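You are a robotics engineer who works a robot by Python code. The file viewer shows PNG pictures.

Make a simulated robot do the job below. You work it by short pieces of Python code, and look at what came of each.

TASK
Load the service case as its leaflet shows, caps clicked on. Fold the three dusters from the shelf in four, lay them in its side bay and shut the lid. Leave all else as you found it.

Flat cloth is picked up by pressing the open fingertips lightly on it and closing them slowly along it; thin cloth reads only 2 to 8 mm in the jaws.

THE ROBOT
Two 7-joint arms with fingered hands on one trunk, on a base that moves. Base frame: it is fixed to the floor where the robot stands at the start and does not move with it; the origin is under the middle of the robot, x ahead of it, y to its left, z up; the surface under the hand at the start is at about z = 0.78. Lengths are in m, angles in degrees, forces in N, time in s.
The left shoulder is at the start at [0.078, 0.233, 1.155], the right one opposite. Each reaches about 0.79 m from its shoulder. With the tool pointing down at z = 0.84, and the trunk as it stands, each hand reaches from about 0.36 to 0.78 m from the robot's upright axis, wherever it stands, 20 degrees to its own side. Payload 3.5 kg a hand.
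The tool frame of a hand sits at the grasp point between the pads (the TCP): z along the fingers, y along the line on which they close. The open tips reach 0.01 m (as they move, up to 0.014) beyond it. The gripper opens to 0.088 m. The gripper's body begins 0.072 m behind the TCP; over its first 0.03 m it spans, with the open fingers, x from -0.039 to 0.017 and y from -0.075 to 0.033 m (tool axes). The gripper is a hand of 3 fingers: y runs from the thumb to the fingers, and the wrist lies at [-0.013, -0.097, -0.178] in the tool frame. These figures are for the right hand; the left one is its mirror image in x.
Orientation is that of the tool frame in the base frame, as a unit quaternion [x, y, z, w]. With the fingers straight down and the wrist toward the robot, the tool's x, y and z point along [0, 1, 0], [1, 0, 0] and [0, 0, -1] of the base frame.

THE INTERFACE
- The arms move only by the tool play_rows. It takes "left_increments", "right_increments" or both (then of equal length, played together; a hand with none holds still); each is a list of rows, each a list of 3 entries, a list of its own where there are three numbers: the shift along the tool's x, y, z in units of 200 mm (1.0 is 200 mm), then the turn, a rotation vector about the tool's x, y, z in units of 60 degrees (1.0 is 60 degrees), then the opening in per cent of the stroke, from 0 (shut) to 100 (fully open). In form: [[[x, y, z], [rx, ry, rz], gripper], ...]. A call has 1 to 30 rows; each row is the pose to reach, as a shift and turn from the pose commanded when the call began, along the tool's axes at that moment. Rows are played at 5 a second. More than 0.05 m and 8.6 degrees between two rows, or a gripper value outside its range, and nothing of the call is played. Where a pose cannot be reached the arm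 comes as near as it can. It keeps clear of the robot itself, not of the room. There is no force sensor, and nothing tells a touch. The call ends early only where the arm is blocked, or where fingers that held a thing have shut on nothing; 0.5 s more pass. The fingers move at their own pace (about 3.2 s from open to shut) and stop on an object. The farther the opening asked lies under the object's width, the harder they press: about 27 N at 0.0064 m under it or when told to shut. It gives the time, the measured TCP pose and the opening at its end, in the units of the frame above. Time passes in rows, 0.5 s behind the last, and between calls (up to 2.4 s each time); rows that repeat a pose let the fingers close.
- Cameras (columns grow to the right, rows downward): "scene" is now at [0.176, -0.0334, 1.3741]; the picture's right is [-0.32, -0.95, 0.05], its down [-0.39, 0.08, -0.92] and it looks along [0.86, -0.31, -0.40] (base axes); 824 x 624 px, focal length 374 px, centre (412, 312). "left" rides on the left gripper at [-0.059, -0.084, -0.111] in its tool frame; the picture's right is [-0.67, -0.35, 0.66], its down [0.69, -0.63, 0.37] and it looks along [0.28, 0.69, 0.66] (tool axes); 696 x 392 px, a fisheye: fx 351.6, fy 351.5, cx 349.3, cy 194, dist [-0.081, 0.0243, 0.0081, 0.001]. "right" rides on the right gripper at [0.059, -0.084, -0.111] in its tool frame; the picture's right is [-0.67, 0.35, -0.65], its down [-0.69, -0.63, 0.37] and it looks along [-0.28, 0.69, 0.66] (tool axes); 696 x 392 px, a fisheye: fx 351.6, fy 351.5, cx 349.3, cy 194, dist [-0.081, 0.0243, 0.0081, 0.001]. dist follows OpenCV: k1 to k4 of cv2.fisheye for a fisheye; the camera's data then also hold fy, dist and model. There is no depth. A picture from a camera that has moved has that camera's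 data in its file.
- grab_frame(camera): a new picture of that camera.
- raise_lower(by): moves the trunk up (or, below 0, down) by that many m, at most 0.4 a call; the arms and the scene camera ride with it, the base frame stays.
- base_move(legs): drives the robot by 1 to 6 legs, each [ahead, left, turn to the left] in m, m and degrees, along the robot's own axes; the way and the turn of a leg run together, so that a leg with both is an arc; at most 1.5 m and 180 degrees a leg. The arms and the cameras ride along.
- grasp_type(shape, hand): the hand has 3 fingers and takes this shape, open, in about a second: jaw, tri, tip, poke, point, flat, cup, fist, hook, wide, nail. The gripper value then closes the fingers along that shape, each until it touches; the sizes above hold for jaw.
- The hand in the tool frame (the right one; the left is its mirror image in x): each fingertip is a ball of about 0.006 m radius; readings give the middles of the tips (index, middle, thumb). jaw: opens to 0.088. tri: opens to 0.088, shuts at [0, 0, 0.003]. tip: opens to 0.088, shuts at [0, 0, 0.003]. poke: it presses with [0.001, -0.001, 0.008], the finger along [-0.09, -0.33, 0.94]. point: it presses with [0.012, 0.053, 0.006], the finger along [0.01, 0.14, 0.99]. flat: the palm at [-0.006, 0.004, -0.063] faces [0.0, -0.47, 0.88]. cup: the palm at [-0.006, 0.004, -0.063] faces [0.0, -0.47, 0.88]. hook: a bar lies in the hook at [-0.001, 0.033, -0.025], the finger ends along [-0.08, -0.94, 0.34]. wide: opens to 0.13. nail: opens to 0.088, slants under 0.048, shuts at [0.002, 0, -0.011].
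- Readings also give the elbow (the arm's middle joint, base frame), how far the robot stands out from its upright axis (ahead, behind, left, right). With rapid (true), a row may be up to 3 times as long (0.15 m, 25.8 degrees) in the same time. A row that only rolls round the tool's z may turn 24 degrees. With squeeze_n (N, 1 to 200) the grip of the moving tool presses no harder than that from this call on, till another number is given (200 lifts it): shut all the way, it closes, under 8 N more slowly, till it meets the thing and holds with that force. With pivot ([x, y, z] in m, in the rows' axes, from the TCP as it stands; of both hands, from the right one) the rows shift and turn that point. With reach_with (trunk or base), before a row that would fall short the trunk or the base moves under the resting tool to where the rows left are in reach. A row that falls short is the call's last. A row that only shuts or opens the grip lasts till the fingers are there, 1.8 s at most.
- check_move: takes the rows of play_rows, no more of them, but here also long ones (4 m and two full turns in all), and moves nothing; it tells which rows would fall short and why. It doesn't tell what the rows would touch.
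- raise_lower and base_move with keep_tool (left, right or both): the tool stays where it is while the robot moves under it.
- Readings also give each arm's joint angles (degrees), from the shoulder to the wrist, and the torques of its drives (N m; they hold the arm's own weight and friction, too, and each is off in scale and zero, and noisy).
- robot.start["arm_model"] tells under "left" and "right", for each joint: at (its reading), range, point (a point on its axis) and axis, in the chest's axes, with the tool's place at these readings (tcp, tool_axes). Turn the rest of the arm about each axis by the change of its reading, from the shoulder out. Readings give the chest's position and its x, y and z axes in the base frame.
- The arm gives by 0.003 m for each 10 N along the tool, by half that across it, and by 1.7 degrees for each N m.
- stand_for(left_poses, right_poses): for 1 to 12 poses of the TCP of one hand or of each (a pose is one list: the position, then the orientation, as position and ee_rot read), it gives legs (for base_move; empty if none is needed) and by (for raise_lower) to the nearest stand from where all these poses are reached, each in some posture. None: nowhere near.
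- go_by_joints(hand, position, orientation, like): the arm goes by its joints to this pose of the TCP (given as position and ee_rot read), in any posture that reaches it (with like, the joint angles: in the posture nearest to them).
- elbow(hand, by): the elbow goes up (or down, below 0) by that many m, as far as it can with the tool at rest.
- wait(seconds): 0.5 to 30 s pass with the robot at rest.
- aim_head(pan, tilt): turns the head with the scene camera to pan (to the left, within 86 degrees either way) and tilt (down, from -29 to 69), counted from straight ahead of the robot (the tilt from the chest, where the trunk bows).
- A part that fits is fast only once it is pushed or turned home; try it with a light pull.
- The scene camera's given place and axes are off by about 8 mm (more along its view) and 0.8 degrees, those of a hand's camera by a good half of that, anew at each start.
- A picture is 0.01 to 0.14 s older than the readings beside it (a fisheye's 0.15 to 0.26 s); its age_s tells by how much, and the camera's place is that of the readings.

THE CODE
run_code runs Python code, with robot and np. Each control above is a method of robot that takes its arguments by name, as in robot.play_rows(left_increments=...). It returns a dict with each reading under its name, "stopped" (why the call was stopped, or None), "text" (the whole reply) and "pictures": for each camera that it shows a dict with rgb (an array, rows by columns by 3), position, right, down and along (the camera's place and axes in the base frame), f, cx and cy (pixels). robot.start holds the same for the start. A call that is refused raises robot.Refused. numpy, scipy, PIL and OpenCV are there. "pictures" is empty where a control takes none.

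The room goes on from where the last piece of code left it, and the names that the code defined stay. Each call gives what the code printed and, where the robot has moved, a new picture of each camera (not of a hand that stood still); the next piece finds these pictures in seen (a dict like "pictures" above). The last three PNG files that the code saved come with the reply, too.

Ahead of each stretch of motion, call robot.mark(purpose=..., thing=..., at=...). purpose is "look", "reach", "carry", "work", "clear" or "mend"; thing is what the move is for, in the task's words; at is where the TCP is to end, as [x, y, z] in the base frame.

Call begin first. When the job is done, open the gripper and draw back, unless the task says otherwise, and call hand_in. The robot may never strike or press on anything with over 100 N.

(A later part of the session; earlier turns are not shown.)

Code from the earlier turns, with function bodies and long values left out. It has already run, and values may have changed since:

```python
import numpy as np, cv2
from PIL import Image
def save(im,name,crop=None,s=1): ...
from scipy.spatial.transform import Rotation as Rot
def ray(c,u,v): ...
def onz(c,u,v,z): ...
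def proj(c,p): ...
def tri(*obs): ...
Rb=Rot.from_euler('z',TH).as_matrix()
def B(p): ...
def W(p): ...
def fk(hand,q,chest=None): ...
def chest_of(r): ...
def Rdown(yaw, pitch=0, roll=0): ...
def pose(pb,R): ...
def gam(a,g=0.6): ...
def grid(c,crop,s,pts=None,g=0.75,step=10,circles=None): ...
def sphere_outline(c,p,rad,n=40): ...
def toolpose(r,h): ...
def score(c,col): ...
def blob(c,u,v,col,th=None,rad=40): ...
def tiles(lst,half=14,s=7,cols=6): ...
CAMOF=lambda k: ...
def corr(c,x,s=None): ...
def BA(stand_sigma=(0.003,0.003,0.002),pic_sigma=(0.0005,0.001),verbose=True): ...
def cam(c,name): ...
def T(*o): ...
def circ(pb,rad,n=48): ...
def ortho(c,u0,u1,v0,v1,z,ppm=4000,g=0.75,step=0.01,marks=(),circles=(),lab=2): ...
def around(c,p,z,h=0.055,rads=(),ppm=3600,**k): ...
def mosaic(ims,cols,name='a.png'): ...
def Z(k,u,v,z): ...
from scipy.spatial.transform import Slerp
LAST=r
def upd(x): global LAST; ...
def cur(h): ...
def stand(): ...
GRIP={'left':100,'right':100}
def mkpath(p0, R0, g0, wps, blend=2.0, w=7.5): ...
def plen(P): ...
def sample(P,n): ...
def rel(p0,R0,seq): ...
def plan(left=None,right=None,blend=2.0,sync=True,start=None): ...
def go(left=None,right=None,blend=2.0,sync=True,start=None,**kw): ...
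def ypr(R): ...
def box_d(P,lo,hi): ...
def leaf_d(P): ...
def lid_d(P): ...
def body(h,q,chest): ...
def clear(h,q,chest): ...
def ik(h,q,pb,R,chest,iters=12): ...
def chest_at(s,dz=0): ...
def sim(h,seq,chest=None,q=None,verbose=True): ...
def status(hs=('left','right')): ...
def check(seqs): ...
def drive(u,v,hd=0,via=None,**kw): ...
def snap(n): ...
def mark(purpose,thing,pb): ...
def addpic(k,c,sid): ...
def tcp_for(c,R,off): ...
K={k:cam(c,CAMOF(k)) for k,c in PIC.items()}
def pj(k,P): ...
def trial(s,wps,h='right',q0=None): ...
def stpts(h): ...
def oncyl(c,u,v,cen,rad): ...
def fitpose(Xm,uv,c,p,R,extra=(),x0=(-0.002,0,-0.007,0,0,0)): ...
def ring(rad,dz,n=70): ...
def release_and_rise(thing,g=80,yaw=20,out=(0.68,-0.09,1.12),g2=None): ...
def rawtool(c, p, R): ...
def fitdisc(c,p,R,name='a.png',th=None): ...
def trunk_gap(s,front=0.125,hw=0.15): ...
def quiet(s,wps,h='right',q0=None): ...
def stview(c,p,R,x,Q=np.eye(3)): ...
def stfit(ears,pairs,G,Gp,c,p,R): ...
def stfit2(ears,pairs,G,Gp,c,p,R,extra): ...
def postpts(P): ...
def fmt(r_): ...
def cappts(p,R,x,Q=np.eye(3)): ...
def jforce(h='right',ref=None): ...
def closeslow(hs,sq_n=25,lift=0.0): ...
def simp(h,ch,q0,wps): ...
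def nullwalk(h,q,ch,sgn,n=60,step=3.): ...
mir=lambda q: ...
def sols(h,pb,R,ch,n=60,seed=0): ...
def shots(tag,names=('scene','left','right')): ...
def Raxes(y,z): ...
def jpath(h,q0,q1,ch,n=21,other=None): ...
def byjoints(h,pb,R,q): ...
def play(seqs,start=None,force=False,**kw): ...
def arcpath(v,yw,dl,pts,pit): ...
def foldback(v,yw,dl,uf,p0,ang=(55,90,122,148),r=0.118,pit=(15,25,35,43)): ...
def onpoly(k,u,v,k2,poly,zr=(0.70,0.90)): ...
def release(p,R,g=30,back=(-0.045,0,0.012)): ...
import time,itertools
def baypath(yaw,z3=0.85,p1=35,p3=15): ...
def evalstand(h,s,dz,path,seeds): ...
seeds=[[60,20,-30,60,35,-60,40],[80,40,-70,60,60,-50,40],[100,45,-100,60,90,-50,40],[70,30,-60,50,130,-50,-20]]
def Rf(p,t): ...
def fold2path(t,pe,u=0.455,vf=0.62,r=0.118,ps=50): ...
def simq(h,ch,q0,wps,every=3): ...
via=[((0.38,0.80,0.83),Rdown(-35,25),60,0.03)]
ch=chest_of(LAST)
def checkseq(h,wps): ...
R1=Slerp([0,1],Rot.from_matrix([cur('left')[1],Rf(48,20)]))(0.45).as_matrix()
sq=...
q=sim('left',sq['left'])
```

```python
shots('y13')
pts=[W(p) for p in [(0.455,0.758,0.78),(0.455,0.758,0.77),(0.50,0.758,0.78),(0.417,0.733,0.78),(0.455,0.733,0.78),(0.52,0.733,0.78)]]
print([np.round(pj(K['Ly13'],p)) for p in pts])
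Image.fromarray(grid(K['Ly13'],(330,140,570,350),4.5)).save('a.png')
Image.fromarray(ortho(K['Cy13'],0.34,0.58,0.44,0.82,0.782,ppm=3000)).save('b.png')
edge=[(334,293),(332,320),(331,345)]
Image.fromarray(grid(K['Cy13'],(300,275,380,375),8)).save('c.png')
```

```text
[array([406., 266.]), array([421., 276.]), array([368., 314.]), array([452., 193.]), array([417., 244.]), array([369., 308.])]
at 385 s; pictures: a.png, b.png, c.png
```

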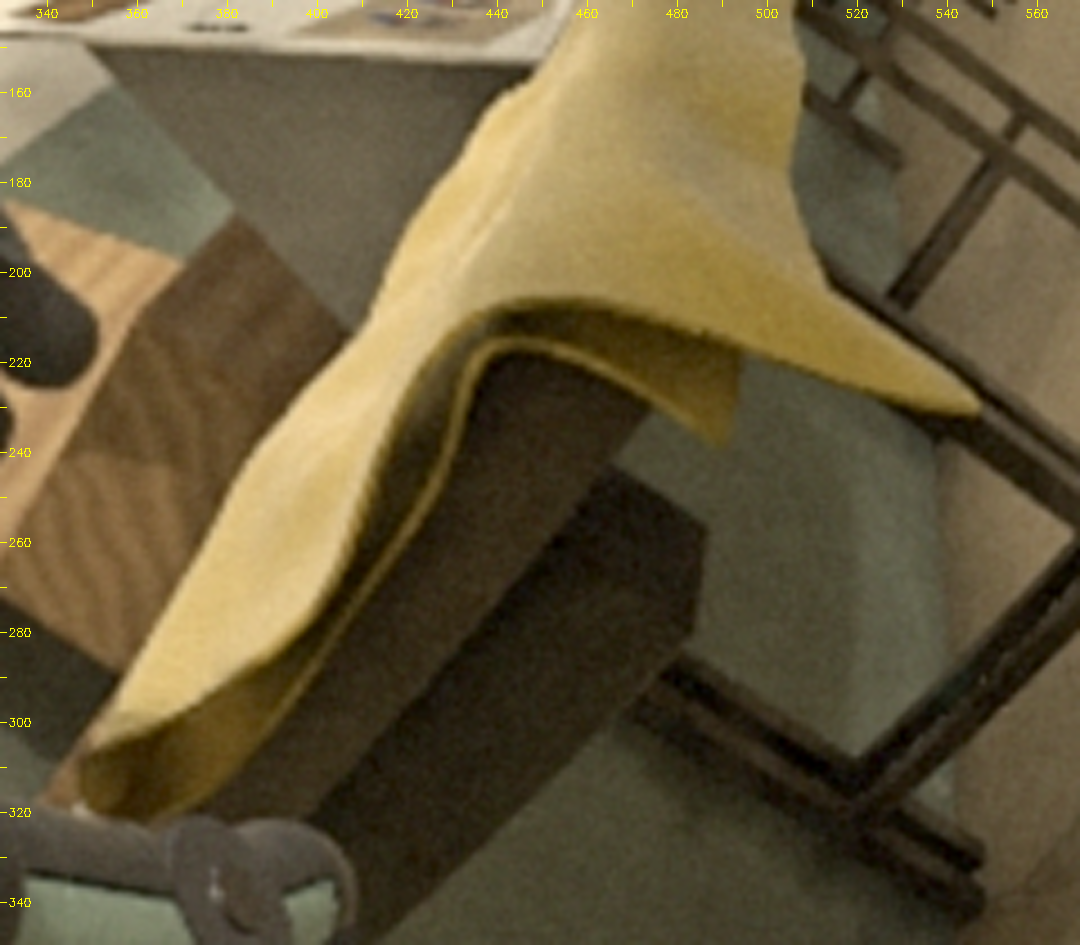

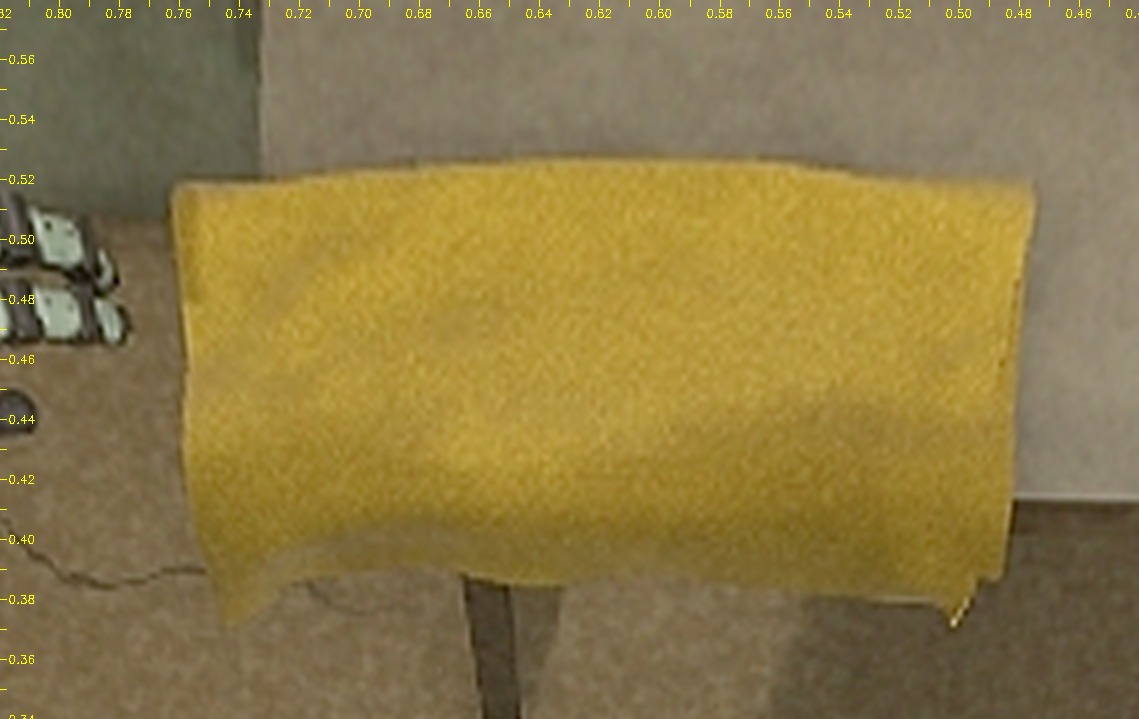

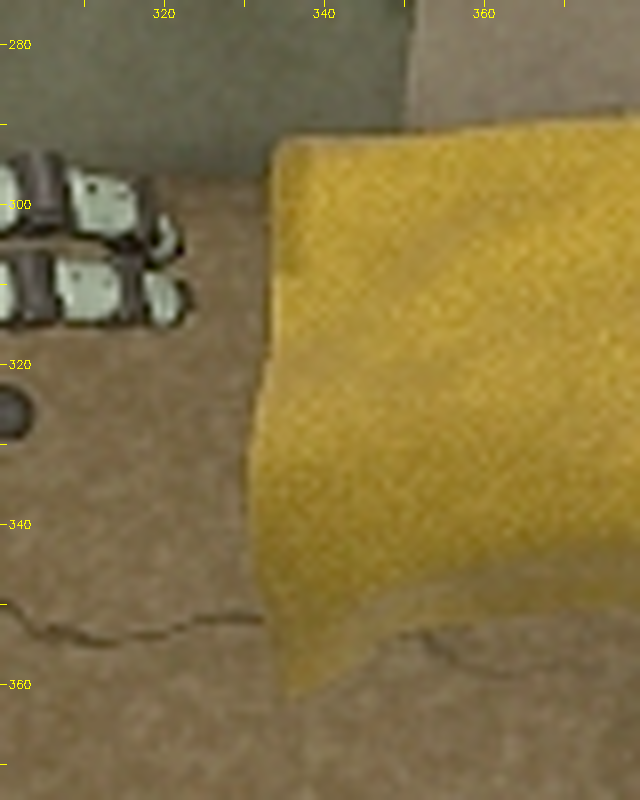

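```python
u=0.458
sq=plan(left=[((u-0.003,0.765,0.785),None,60,0.014),((u,0.728,0.784),None,60,0.012),((u,0.729,0.785),None,38,0.01,3),((u,0.733,0.786),None,20,0.01,3),((u,0.739,0.790),None,0,0.01,3),(None,None,0,0.01,2)],blend=1.0)
sim('left',sq['left'])
x=play(sq,squeeze_n=25);status(['left'])
```

```text
left n 18 err 0.0002 {'leaf': 0.404, 'lid': 0.695, 'shelf': 0.505, 'table': 0.052, 'case': 0.57} q [ 32.  30. -21.  67. -71.  70.  49.] elbow [0.1348 0.9859 0.8986] ext 0.522
t 390.0 stand [-0.0784  0.6228 -0.4   ] travel [-0.213, 0.241] out [0.56, 0.26, 0.44, 0.59]
left [0.4572 0.7388 0.7907] ypr [-90.3  48.2  20.1] gap 0.0 elbow [0.1339 0.9892 0.9   ] q [32.1, 31.0, -22.0, 67.9, -70.1, 69.1, 49.4]
   tips [[-0.0066, 0.0056, 0.0042], [0.0109, 0.0021, 0.0035], [-0.0013, -0.0054, 0.004]] {'leaf': 0.416, 'lid': 0.704, 'shelf': 0.505, 'table': 0.067, 'case': 0.581}
at 390 s; pictures: scene, left
```

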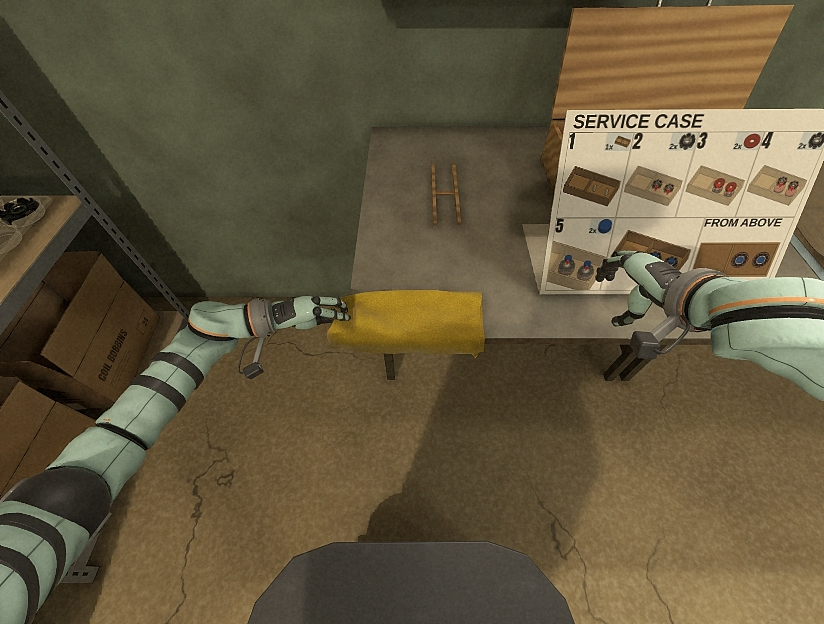

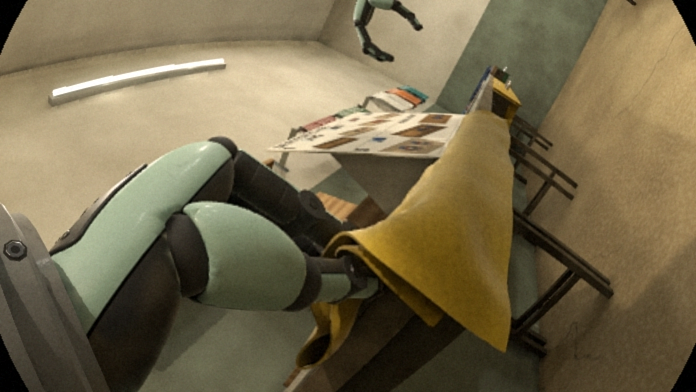

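```python
shots('y14')
Image.fromarray(ortho(K['Cy14'],0.34,0.58,0.44,0.82,0.782,ppm=3000,marks=[cur('left')[0]])).save('b.png')
Image.fromarray(grid(K['Ly14'],(270,180,530,392),4)).save('a.png')
```

```text
at 390 s; pictures: b.png, a.png
```

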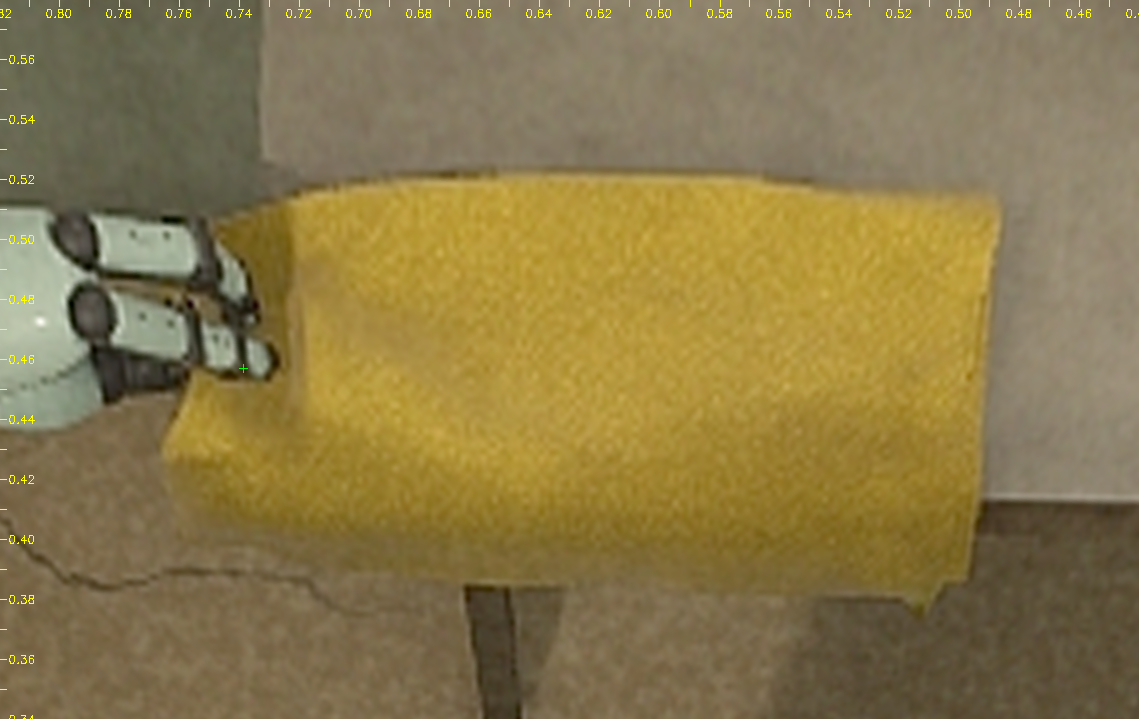

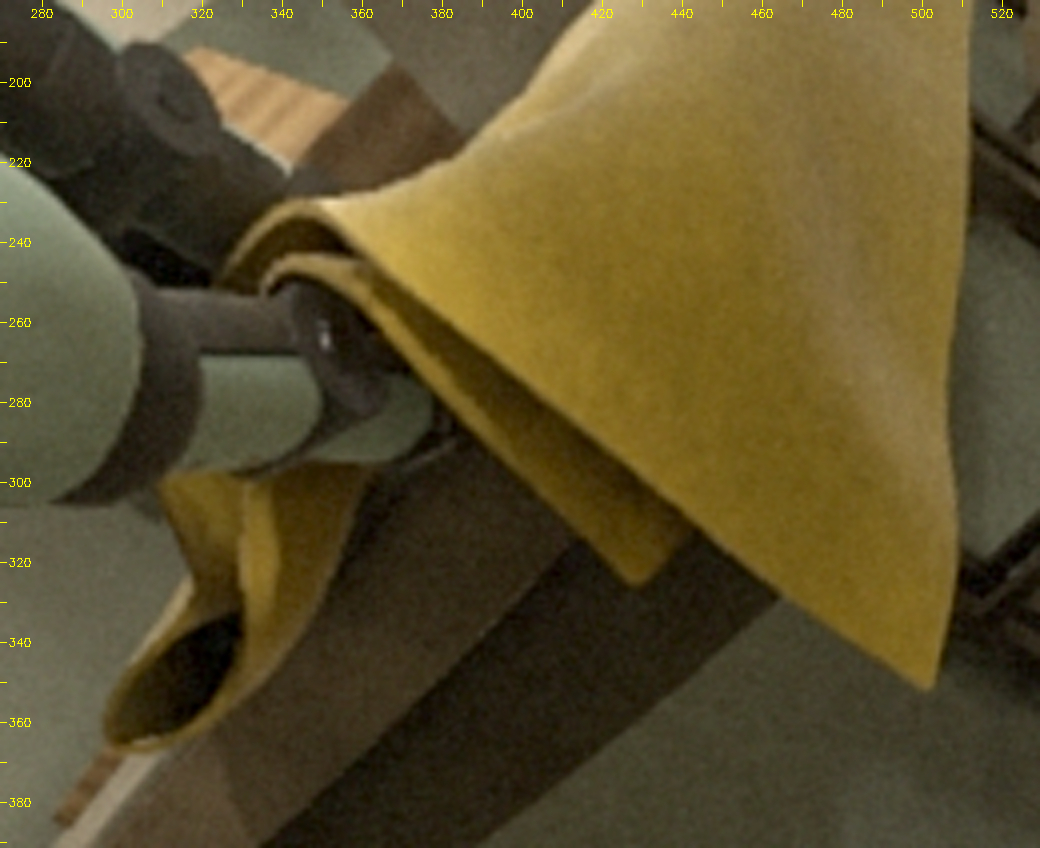

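```python
def fold2arc(u,vf,r,angs,ps=48,pe=-28,t=20):
    return [((u,vf+r*np.cos(np.radians(a)),0.787+r*np.sin(np.radians(a))),Rf(ps+(pe-ps)*min(1,a/150),t),0,0.014) for a in angs]
sq=plan(left=fold2arc(0.459,0.628,0.108,(25,55,85,115,145)),blend=2)
sim('left',sq['left'])
mark('work','yellow duster',(0.457,0.519,0.80))
x=play(sq);status(['left'])
```

```text
left n 22 err 0.0002 {'leaf': 0.164, 'lid': 0.522, 'shelf': 0.385, 'table': 0.066, 'case': 0.352} q [  87.   13.  -74.   67. -135.   79.  131.] elbow [0.2899 0.8121 1.0796] ext 0.521
t 395.5 stand [-0.0784  0.6228 -0.4   ] travel [-0.213, 0.241] out [0.56, 0.26, 0.3, 0.59]
left [0.4608 0.5393 0.8475] ypr [-89.9 -25.7  20. ] gap 0.0 elbow [0.2895 0.8136 1.074 ] q [85.9, 13.3, -72.2, 67.8, -138.4, 81.4, 129.9]
   tips [[-0.0071, 0.0056, 0.0036], [0.0088, 0.0026, 0.0047], [-0.001, -0.0027, 0.0043]] {'leaf': 0.165, 'lid': 0.522, 'shelf': 0.392, 'table': 0.126, 'case': 0.353}
at 396 s; pictures: scene, left
```

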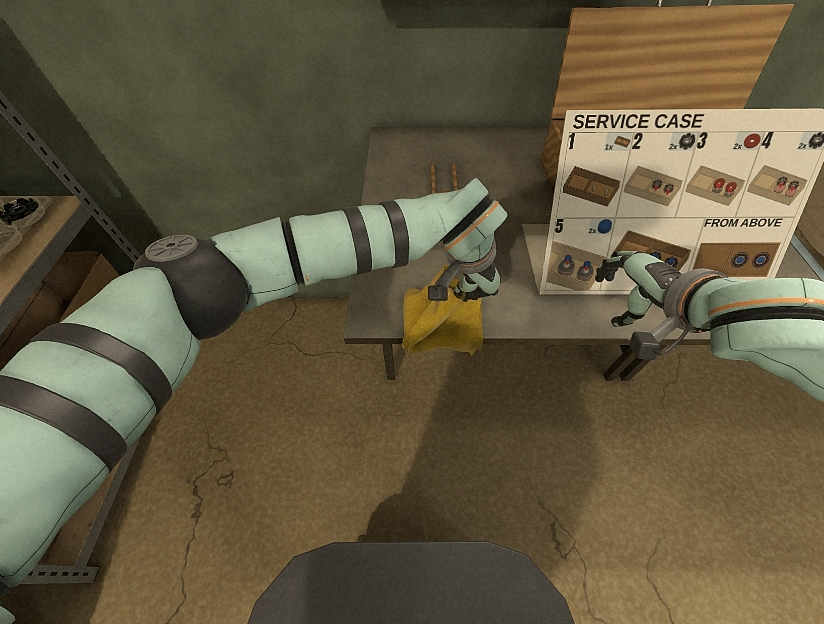

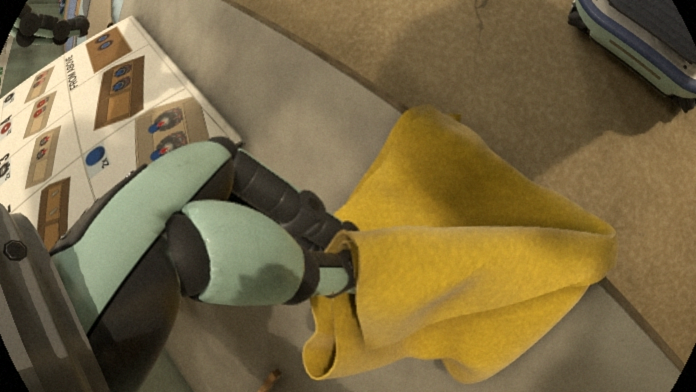

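```python
shots('y15')
Image.fromarray(grid(K['Cy15'],(385,250,515,370),7)).save('a.png')
Image.fromarray(grid(K['Ly15'],(280,90,640,392),3)).save('b.png')
Image.fromarray(grid(K['Ry15'],(0,0,260,230),4)).save('c.png')
```

```text
at 396 s; pictures: a.png, b.png, c.png
```

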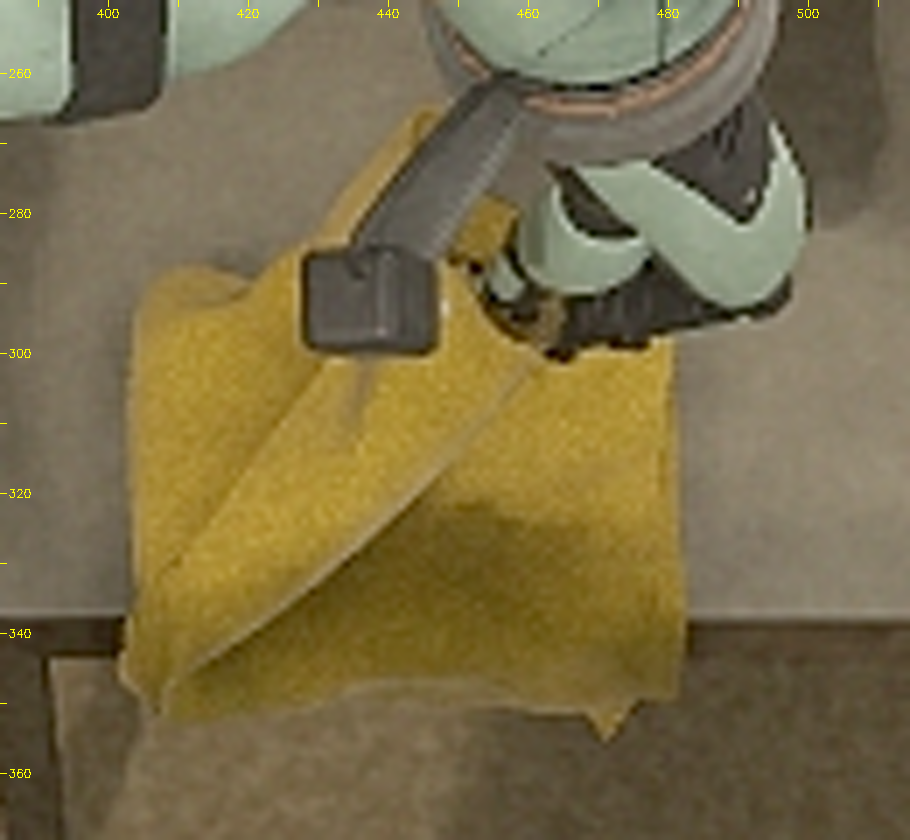

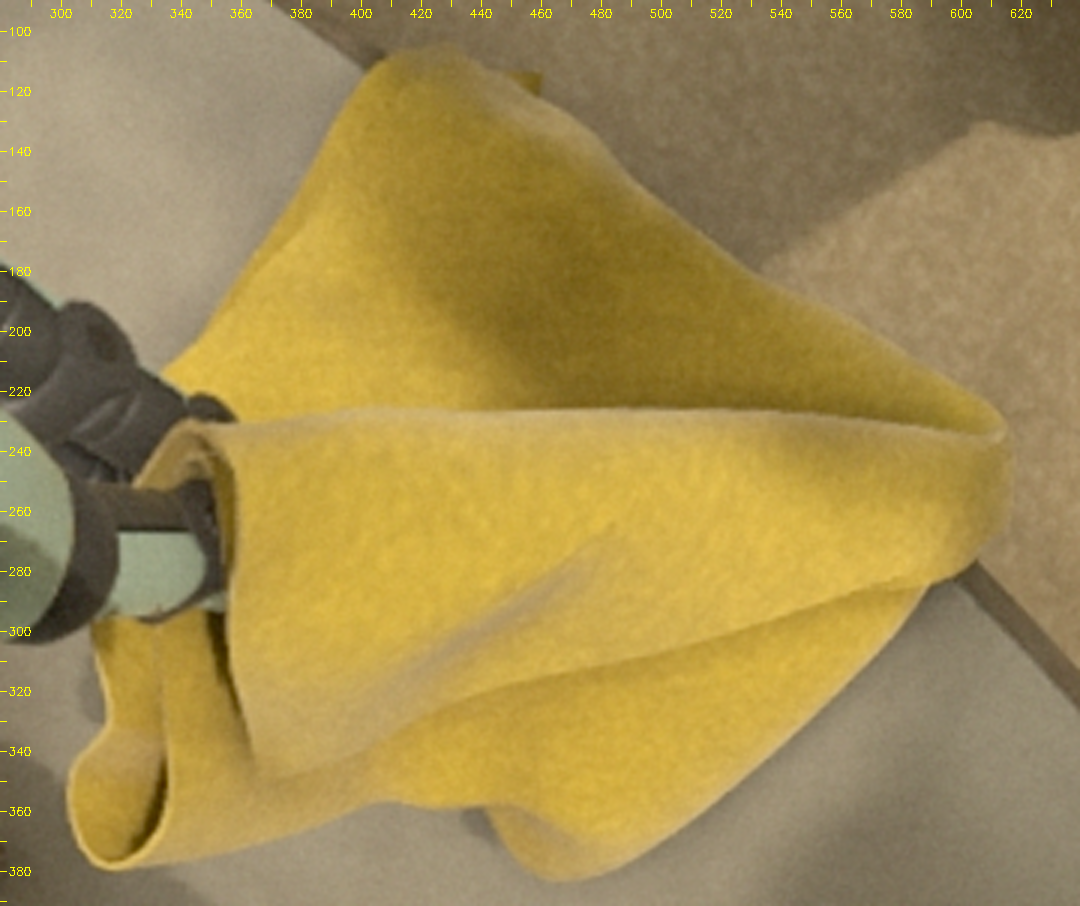

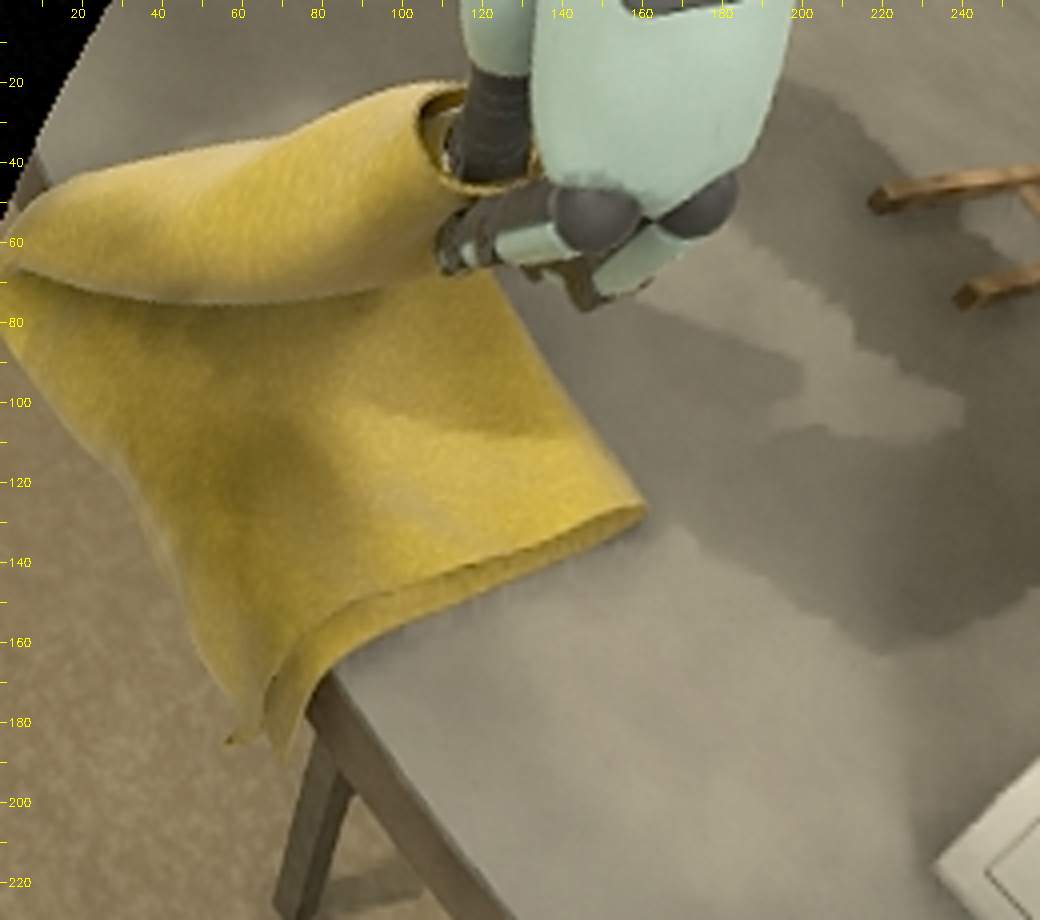

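```python
ch=chest_of(LAST)
for yw in (-45,-25,-5):
  for pit in (0,15):
    w=[((0.45,0.60,0.915),Rdown(yw,pit),0,0.014),((0.435,0.54,0.84),Rdown(yw,pit,-25),0,0.014),((0.457,0.519,0.805),Rf(-28,20),0,0.014)]
    print(yw,pit,simp('left',ch,LAST['left_joint angles'],w[:1])[1]);print('   ',simp('left',ch,LAST['left_joint angles'],w)[1])
print(np.round(Rb.T@Rdown(-25,0,-25),2))
print(LAST["left joints allow a turn about the tool's z of"])
```

```text
-45 0 err 0.0063 ext 0.517 dq 7 margin J7 0 leaf 0.168 lid 0.523 shelf 0.387 table 0.128 case 0.354 q [  64   26  -42   96 -160   92  172] elb [0.26 0.91 1.  ]
    err 0.0060 ext 0.546 dq 7 margin J7 0 leaf 0.132 lid 0.510 shelf 0.375 table 0.079 case 0.335 q [  80    3  -66   56 -150   83  123] elb [0.27 0.77 1.03]
-45 15 err 0.0153 ext 0.516 dq 8 margin J5 0 leaf 0.168 lid 0.524 shelf 0.391 table 0.128 case 0.355 q [  52   24  -36  105 -164   80  172] elb [0.22 0.93 0.95]
    err 0.0044 ext 0.546 dq 8 margin J5 0 leaf 0.132 lid 0.511 shelf 0.389 table 0.080 case 0.335 q [  80    3  -67   56 -148   83  124] elb [0.27 0.77 1.04]
-25 0 err 0.1223 ext 0.517 dq 8 margin J5 0 leaf 0.167 lid 0.523 shelf 0.391 table 0.128 case 0.354 q [  63   23  -42  100 -164  104  172] elb [0.25 0.9  0.99]
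    err 0.1183 ext 0.546 dq 9 margin J5 0 leaf 0.132 lid 0.511 shelf 0.391 table 0.079 case 0.335 q [  77    2  -61   55 -155   86  120] elb [0.26 0.77 1.02]
-25 15 err 0.1757 ext 0.516 dq 8 margin J5 0 leaf 0.167 lid 0.524 shelf 0.392 table 0.128 case 0.355 q [  50   22  -38  113 -164   92  172] elb [0.21 0.92 0.94]
    err 0.1652 ext 0.546 dq 8 margin J5 0 leaf 0.132 lid 0.511 shelf 0.392 table 0.080 case 0.335 q [  79    3  -64   56 -152   84  122] elb [0.27 0.77 1.03]
-5 0 err 0.2451 ext 0.517 dq 8 margin J5 0 leaf 0.166 lid 0.523 shelf 0.392 table 0.127 case 0.354 q [  63   23  -44  104 -164  113  172] elb [0.26 0.9  0.99]
    err 0.2515 ext 0.546 dq 8 margin J5 0 leaf 0.132 lid 0.511 shelf 0.392 table 0.079 case 0.335 q [  79    3  -66   56 -150   83  123] elb [0.27 0.77 1.03]
-5 15 err 0.3174 ext 0.516 dq 9 margin J5 0 leaf 0.167 lid 0.524 shelf 0.393 table 0.127 case 0.354 q [  52   25  -43  119 -164  103  172] elb [0.22 0.93 0.95]
    err 0.3115 ext 0.546 dq 9 margin J5 0 leaf 0.132 lid 0.511 shelf 0.393 table 0.080 case 0.335 q [  81    4  -69   56 -146   81  125] elb [0.27 0.77 1.04]
[[ 0.38  0.91 -0.18]
 [ 0.82 -0.42 -0.38]
 [-0.42  0.   -0.91]]
[40.0, -30.0]
at 396 s; pictures: none, as the robot has not moved
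```

```python
w=[((0.457,0.519,0.804),Rf(-20,20),0,0.012),((0.457,0.517,0.805),Rf(-17,20),16,0.01,2),((0.455,0.505,0.810),Rf(0,15),52,0.01,6),((0.42,0.503,0.815),None,52,0.012),((0.37,0.50,0.83),None,52,0.015)]
sq=plan(left=w,blend=1.5)
sim('left',sq['left'])
pr=cur('right')[0];print('right hand at',pr)
x=play(sq);status(['left'])
```

```text
left n 20 err 0.0002 {'leaf': 0.143, 'lid': 0.516, 'shelf': 0.391, 'table': 0.081, 'case': 0.343} q [  66.   19.  -63.   92. -145.   67.  147.] elbow [0.2578 0.8727 0.9878] ext 0.449
right hand at [0.3905 0.34   0.92  ]
t 400.0 stand [-0.0784  0.6228 -0.4   ] travel [-0.213, 0.241] out [0.52, 0.26, 0.32, 0.59]
left [0.3698 0.5003 0.8307] ypr [-90.1   0.2  15. ] gap 0.0451 elbow [0.2567 0.8759 0.986 ] q [65.7, 18.8, -62.2, 93.1, -146.1, 68.1, 147.1]
   tips [[-0.0044, 0.0281, 0.0031], [0.0103, 0.0282, 0.003], [0.0002, -0.0298, 0.0022]] {'leaf': 0.213, 'lid': 0.598, 'shelf': 0.476, 'table': 0.117, 'case': 0.419}
at 400 s; pictures: scene, left
```

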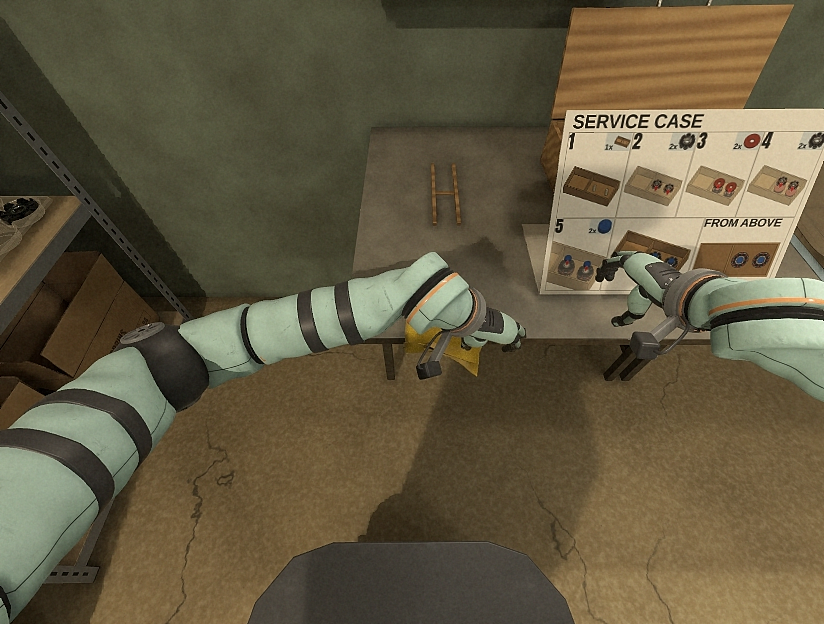

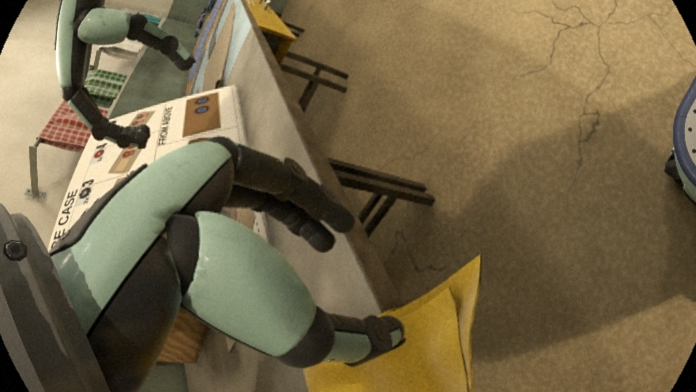

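```python
shots('y16')
Image.fromarray(grid(K['Cy16'],(385,270,535,390),6)).save('a.png')
Image.fromarray(grid(K['Ry16'],(0,0,260,260),4)).save('c.png')
```

```text
at 400 s; pictures: a.png, c.png
```

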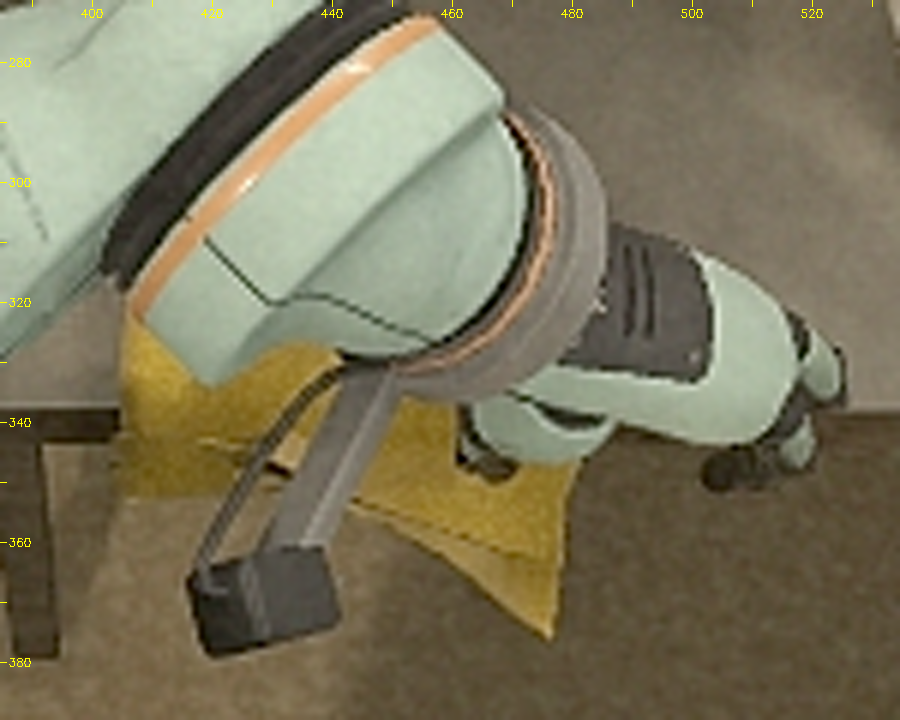

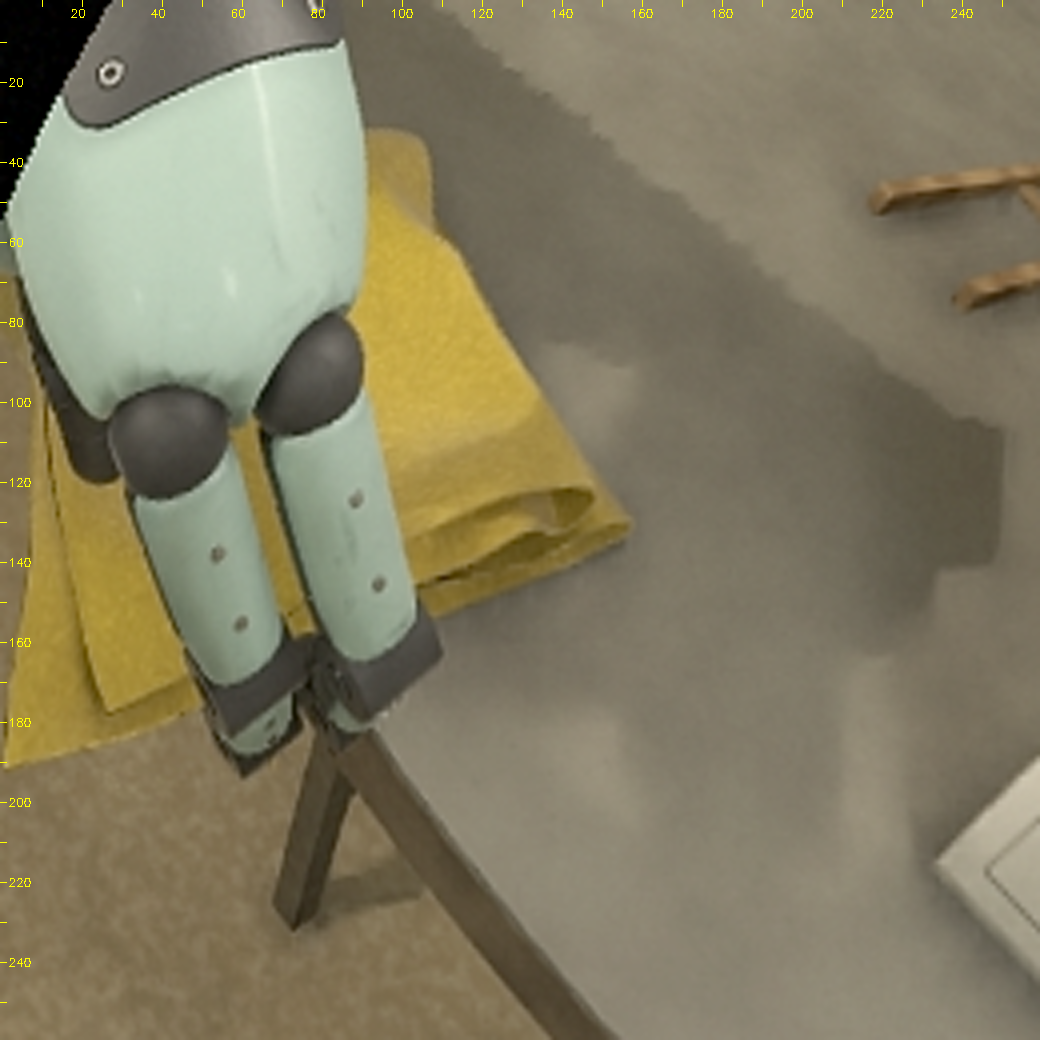

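```python
ch=chest_of(LAST)
for yw in (0,-15,-30):
  for pit in (50,65):
    tgt=((0.33,0.565,0.80),Rdown(yw,pit),80,0.03)
    print(yw,pit,'direct',simp('left',ch,LAST['left_joint angles'],[tgt])[1])
    print(yw,pit,'via   ',simp('left',ch,LAST['left_joint angles'],[((0.33,0.56,0.84),Rdown(-75,50),70,0.03),tgt])[1])
q=simq('left',ch,LAST['left_joint angles'],[((0.33,0.56,0.84),Rdown(-75,50),70,0.03),((0.33,0.565,0.80),Rdown(-10,60),80,0.03)],1)
```

```text
0 50 direct err 0.3832 ext 0.441 dq 50 margin J2 0 leaf 0.216 lid 0.601 shelf 0.482 table 0.115 case 0.422 q [ -25  -23  -35   96 -137  -23  111] elb [-0.14  0.73  0.89]
0 50 via    err 0.0817 ext 0.441 dq 25 margin J2 0 leaf 0.217 lid 0.601 shelf 0.478 table 0.098 case 0.423 q [ -26  -23  -34   96 -142  -22  114] elb [-0.15  0.73  0.89]
0 65 direct err 0.3027 ext 0.474 dq 37 margin J2 0 leaf 0.216 lid 0.601 shelf 0.482 table 0.115 case 0.423 q [ -15  -23  -34   84 -147  -45  140] elb [-0.1   0.73  0.87]
0 65 via    err 0.0002 ext 0.473 dq 16 margin J2 4 leaf 0.217 lid 0.601 shelf 0.477 table 0.097 case 0.423 q [ -11  -19  -38   85 -135  -48  133] elb [-0.09  0.75  0.86]
-15 50 direct err 0.2597 ext 0.441 dq 33 margin J2 0 leaf 0.216 lid 0.601 shelf 0.481 table 0.113 case 0.422 q [ -22  -23  -31  103 -156   -2  124] elb [-0.13  0.73  0.88]
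-15 50 via    err 0.0127 ext 0.441 dq 24 margin J2 0 leaf 0.217 lid 0.601 shelf 0.478 table 0.098 case 0.423 q [ -22  -23  -31  103 -164   -2  132] elb [-0.13  0.73  0.88]
-15 65 direct err 0.1744 ext 0.447 dq 29 margin J5 0 leaf 0.216 lid 0.601 shelf 0.481 table 0.113 case 0.423 q [  -9   -9  -38   93 -142  -31  139] elb [-0.09  0.8   0.84]
-15 65 via    err 0.0002 ext 0.446 dq 14 margin J5 18 leaf 0.217 lid 0.601 shelf 0.477 table 0.096 case 0.423 q [  -3   -3  -44   93 -121  -37  127] elb [-0.07  0.83  0.83]
-30 50 direct err 0.1326 ext 0.441 dq 21 margin J5 0 leaf 0.216 lid 0.601 shelf 0.481 table 0.111 case 0.423 q [ -11  -11  -31  107 -154   12  130] elb [-0.1   0.79  0.85]
-30 50 via    err 0.0002 ext 0.441 dq 24 margin J5 5 leaf 0.217 lid 0.601 shelf 0.478 table 0.097 case 0.423 q [ -11  -10  -31  107 -159   12  136] elb [-0.1   0.8   0.85]
-30 65 direct err 0.0665 ext 0.440 dq 14 margin J5 0 leaf 0.216 lid 0.601 shelf 0.481 table 0.106 case 0.423 q [  -1    3  -40   97 -146  -21  151] elb [-0.06  0.86  0.83]
-30 65 via    err 0.0002 ext 0.441 dq 20 margin J2 4 leaf 0.217 lid 0.601 shelf 0.477 table 0.096 case 0.423 q [-15 -19 -21  96 -70  32  30] elb [-0.11  0.75  0.86]
0 [0.365 0.503 0.833] [  64   20  -61   94 -146   67  147] 0.0000 [0.25 0.88 0.98]
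1 [0.362 0.509 0.834] [  60   22  -59   97 -145   63  148] 0.0000 [0.24 0.9  0.96]
2 [0.357 0.517 0.835] [  53   24  -55  101 -142   56  147] 0.0001 [0.22 0.92 0.94]
3 [0.351 0.526 0.836] [  48   26  -52  103 -137   50  145] 0.0001 [0.2  0.94 0.93]
4 [0.346 0.534 0.837] [  42   27  -50  104 -130   42  141] 0.0001 [0.17 0.95 0.91]
5 [0.341 0.543 0.838] [  37   28  -48  105 -119   35  135] 0.0000 [0.15 0.96 0.9 ]
6 [0.336 0.551 0.839] [  33   30  -47  105 -104   29  123] 0.0000 [0.13 0.97 0.89]
7 [0.332 0.557 0.839] [ 28  28 -44 105 -93  26 112] 0.0000 [0.11 0.97 0.88]
8 [0.33  0.56  0.836] [ 23  27 -43 106 -94  20 113] 0.0001 [0.08 0.97 0.87]
9 [0.33  0.561 0.831] [  18   24  -42  108 -111   14  126] 0.0002 [0.06 0.96 0.85]
10 [0.33  0.562 0.827] [  10   17  -38  109 -125   15  131] 0.0001 [0.01 0.93 0.84]
11 [0.33  0.562 0.822] [   4    9  -36  109 -134   13  131] 0.0002 [-0.03  0.89  0.83]
12 [0.33  0.563 0.818] [  -2    3  -35  108 -138    8  129] 0.0001 [-0.06  0.86  0.83]
13 [0.33  0.563 0.813] [  -6   -3  -35  106 -140    2  128] 0.0001 [-0.08  0.83  0.84]
14 [0.33  0.564 0.809] [ -10   -8  -35  103 -141   -7  127] 0.0001 [-0.09  0.81  0.84]
15 [0.33  0.564 0.804] [ -12  -12  -36   99 -141  -16  128] 0.0001 [-0.1   0.78  0.85]
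16 [0.33  0.565 0.801] [ -14  -15  -36   96 -141  -24  129] 0.0000 [-0.11  0.77  0.86]
17 [0.33  0.565 0.8  ] [ -14  -16  -36   94 -141  -27  129] 0.0000 [-0.11  0.76  0.86]
at 400 s; pictures: none, as the robot has not moved
```

```python
def tgap(s):
    a=np.radians(s[2]);M=np.array([[np.cos(a),-np.sin(a)],[np.sin(a),np.cos(a)]])
    P=np.array([[0.125,y] for y in np.linspace(-0.15,0.15,13)]+[[x,sg*0.15] for x in np.linspace(-0.1,0.125,8) for sg in (-1,1)])@M.T+s[:2]
    edge=0.4016+(P[:,1]+0.164)*0.0196
    return np.hypot(np.maximum(edge-P[:,0],0),np.maximum(P[:,1]-0.735,0)).min()
seeds2=seeds+[[50,20,-20,60,0,-60,80],[60,30,-50,60,-30,-50,110],[60,30,-50,60,-120,50,120],[60,40,-80,60,20,60,20]]
t0=time.time();res=[]
for h,yaws,vs,hds in (('right',(78,90),np.arange(-0.3,0.3,0.1),(15,30,45)),('right',(-10,0,10),np.arange(0.1,0.8,0.1),(-15,0,15,30)),('right',(-78,-90),np.arange(0.5,0.95,0.1),(-30,-15,0,15))):
    for yaw in yaws:
        path=baypath(yaw)
        for v in vs:
            for hd in hds:
                u=0.30
                while tgap((u,v,hd))<0.042: u-=0.005
                for dz in (0,0.1,0.2):
                    r=evalstand(h,(u,v,hd),dz,path,seeds2)
                    if r[0]>-0.02: res.append((float(round(r[0],3)),r[1],h,yaw,round(u,3),float(round(v,2)),hd,dz,r[2].astype(int).tolist()))
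res.sort(key=lambda r:-r[0]);print(time.time()-t0)
for g in ((78,90),(-10,0,10),(-78,-90)):
    print(g)
    for r in [r for r in res if r[3] in g][:12]: print('  ',r)
```

```text
11.18918776512146
(78, 90)
   (0.016, 'case', 'right', 78, 0.18, 0.1, 30, 0.1, [73, 48, -97, 54, -9, 27, 79])
   (0.016, 'case', 'right', 78, 0.165, 0.1, 45, 0.2, [63, 49, -123, 40, 47, 43, 36])
   (0.016, 'case', 'right', 78, 0.18, 0.2, 30, 0, [87, 72, -112, 78, 1, 29, 73])
   (0.016, 'case', 'right', 78, 0.17, 0.2, 45, 0, [73, 95, -105, 88, 8, 29, 64])
   (0.016, 'case', 'right', 78, 0.17, 0.2, 45, 0.1, [29, 78, -52, 74, -28, 31, 80])
   (0.016, 'case', 'right', 78, 0.17, 0.2, 45, 0.2, [48, 64, -96, 50, 24, 43, 37])
   (0.016, 'case', 'right', 90, 0.165, 0.0, 45, 0, [52, 57, -40, 63, 123, -53, -39])
   (0.016, 'case', 'right', 90, 0.165, 0.0, 45, 0.1, [65, 53, -86, 46, -21, 39, 77])
   (0.016, 'case', 'right', 90, 0.165, 0.1, 45, 0.1, [52, 67, -72, 61, -28, 40, 75])
   (0.016, 'case', 'right', 90, 0.18, 0.2, 30, 0.1, [75, 57, -112, 54, 3, 49, 51])
   (0.016, 'case', 'right', 90, 0.17, 0.2, 45, 0.1, [61, 79, -103, 67, 10, 47, 43])
   (0.015, 'case', 'right', 78, 0.165, -0.1, 45, 0, [72, 49, -70, 50, 124, -32, -30])
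(-10, 0, 10)
(-78, -90)
   (-0.003, 'leaf', 'right', -78, 0.3, 0.9, 15, 0, [65, 85, -123, 40, 96, -36, 103])
at 400 s; pictures: none, as the robot has not moved
```

```python
ch=chest_of(LAST)
for via1 in ([((0.345,0.60,0.85),Rdown(-75,45),70,0.03)],[((0.35,0.62,0.86),Rdown(-80,50),70,0.03),((0.33,0.70,0.85),Rdown(-45,62),70,0.03)],[]):
    tgt=((0.31,0.735,0.82),Rdown(-3,58),85,0.03)
    q,s=simp('left',ch,LAST['left_joint angles'],via1+[tgt]);print(s)
    c2=chest_at((-0.078,0.45,0))
    print('   ',simp('left',c2,q,[((0.40,0.565,0.785),Rdown(-3,60),80,0.03),((0.42,0.60,0.95),Rdown(-20,40),0,0.03)])[1])
q=simq('left',ch,LAST['left_joint angles'],[((0.35,0.62,0.86),Rdown(-80,50),70,0.03),((0.33,0.70,0.85),Rdown(-45,62),70,0.03),tgt],1)
```

```text
err 0.0002 ext 0.441 dq 13 margin J5 16 leaf 0.218 lid 0.601 shelf 0.477 table 0.104 case 0.423 q [ -26   -6  -23  119 -147  -11  138] elb [-0.17  0.81  0.87]
    err 0.1039 ext 0.406 dq 18 margin J5 0 leaf 0.252 lid 0.655 shelf 0.500 table 0.072 case 0.485 q [  14    6   -1  134 -164   72  153] elb [0.03 0.72 0.84]
err 0.0066 ext 0.441 dq 14 margin J2 0 leaf 0.218 lid 0.601 shelf 0.476 table 0.100 case 0.423 q [-33 -23 -14 118 -70  21  36] elb [-0.17  0.73  0.9 ]
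    err 0.0066 ext 0.407 dq 27 margin J2 0 leaf 0.252 lid 0.655 shelf 0.487 table 0.071 case 0.485 q [ 21  42 -22 133  23 -60  55] elb [0.07 0.88 0.91]
err 0.2056 ext 0.438 dq 29 margin J5 0 leaf 0.219 lid 0.603 shelf 0.482 table 0.117 case 0.425 q [ -26   -5  -23  119 -142  -12  134] elb [-0.17  0.82  0.87]
    err 0.1039 ext 0.406 dq 18 margin J5 0 leaf 0.252 lid 0.655 shelf 0.500 table 0.072 case 0.485 q [  14    6   -1  134 -164   72  152] elb [0.03 0.72 0.83]
0 [0.366 0.505 0.834] [  64   20  -61   95 -145   67  147] 0.0000 [0.25 0.88 0.98]
1 [0.365 0.517 0.837] [  60   23  -58   98 -143   63  146] 0.0000 [0.24 0.9  0.97]
2 [0.362 0.534 0.841] [  54   27  -54  101 -137   57  143] 0.0001 [0.22 0.93 0.95]
3 [0.36  0.551 0.844] [  48   30  -50  104 -129   51  138] 0.0001 [0.2  0.96 0.94]
4 [0.357 0.568 0.848] [  43   32  -47  105 -118   45  131] 0.0001 [0.18 0.98 0.93]
5 [0.355 0.584 0.852] [  38   34  -43  105 -104   41  120] 0.0002 [0.15 0.99 0.92]
6 [0.353 0.601 0.856] [ 32  34 -39 104 -90  41 107] 0.0001 [0.13 1.   0.9 ]
7 [0.35  0.618 0.858] [ 27  33 -34 104 -82  42  97] 0.0000 [0.1  1.   0.89]
8 [0.346 0.634 0.858] [ 20  32 -30 106 -79  40  94] 0.0000 [0.07 1.   0.88]
9 [0.343 0.65  0.856] [ 14  31 -27 109 -79  35  92] 0.0001 [0.04 1.   0.87]
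10 [0.339 0.666 0.854] [  7  29 -24 112 -78  31  90] 0.0001 [0.   0.99 0.86]
11 [0.335 0.681 0.852] [  1  25 -21 114 -77  28  85] 0.0001 [-0.03  0.98  0.85]
12 [0.331 0.695 0.85 ] [ -5  20 -18 116 -75  26  80] 0.0001 [-0.07  0.96  0.85]
13 [0.327 0.705 0.846] [ -9  16 -17 118 -76  22  77] 0.0001 [-0.09  0.94  0.85]
14 [0.324 0.711 0.841] [-14  11 -18 119 -77  17  75] 0.0001 [-0.12  0.91  0.85]
15 [0.32  0.717 0.835] [-18   5 -18 120 -77  14  70] 0.0000 [-0.14  0.88  0.85]
16 [0.317 0.723 0.83 ] [-23  -4 -16 120 -77  14  61] 0.0000 [-0.16  0.83  0.86]
17 [0.313 0.729 0.825] [-28 -14 -15 120 -75  17  50] 0.0000 [-0.17  0.77  0.88]
18 [0.311 0.733 0.821] [-32 -22 -14 119 -74  21  41] 0.0001 [-0.17  0.74  0.9 ]
19 [0.31  0.735 0.82 ] [-33 -23 -14 118 -70  21  36] 0.0066 [-0.17  0.73  0.9 ]
at 400 s; pictures: none, as the robot has not moved
```

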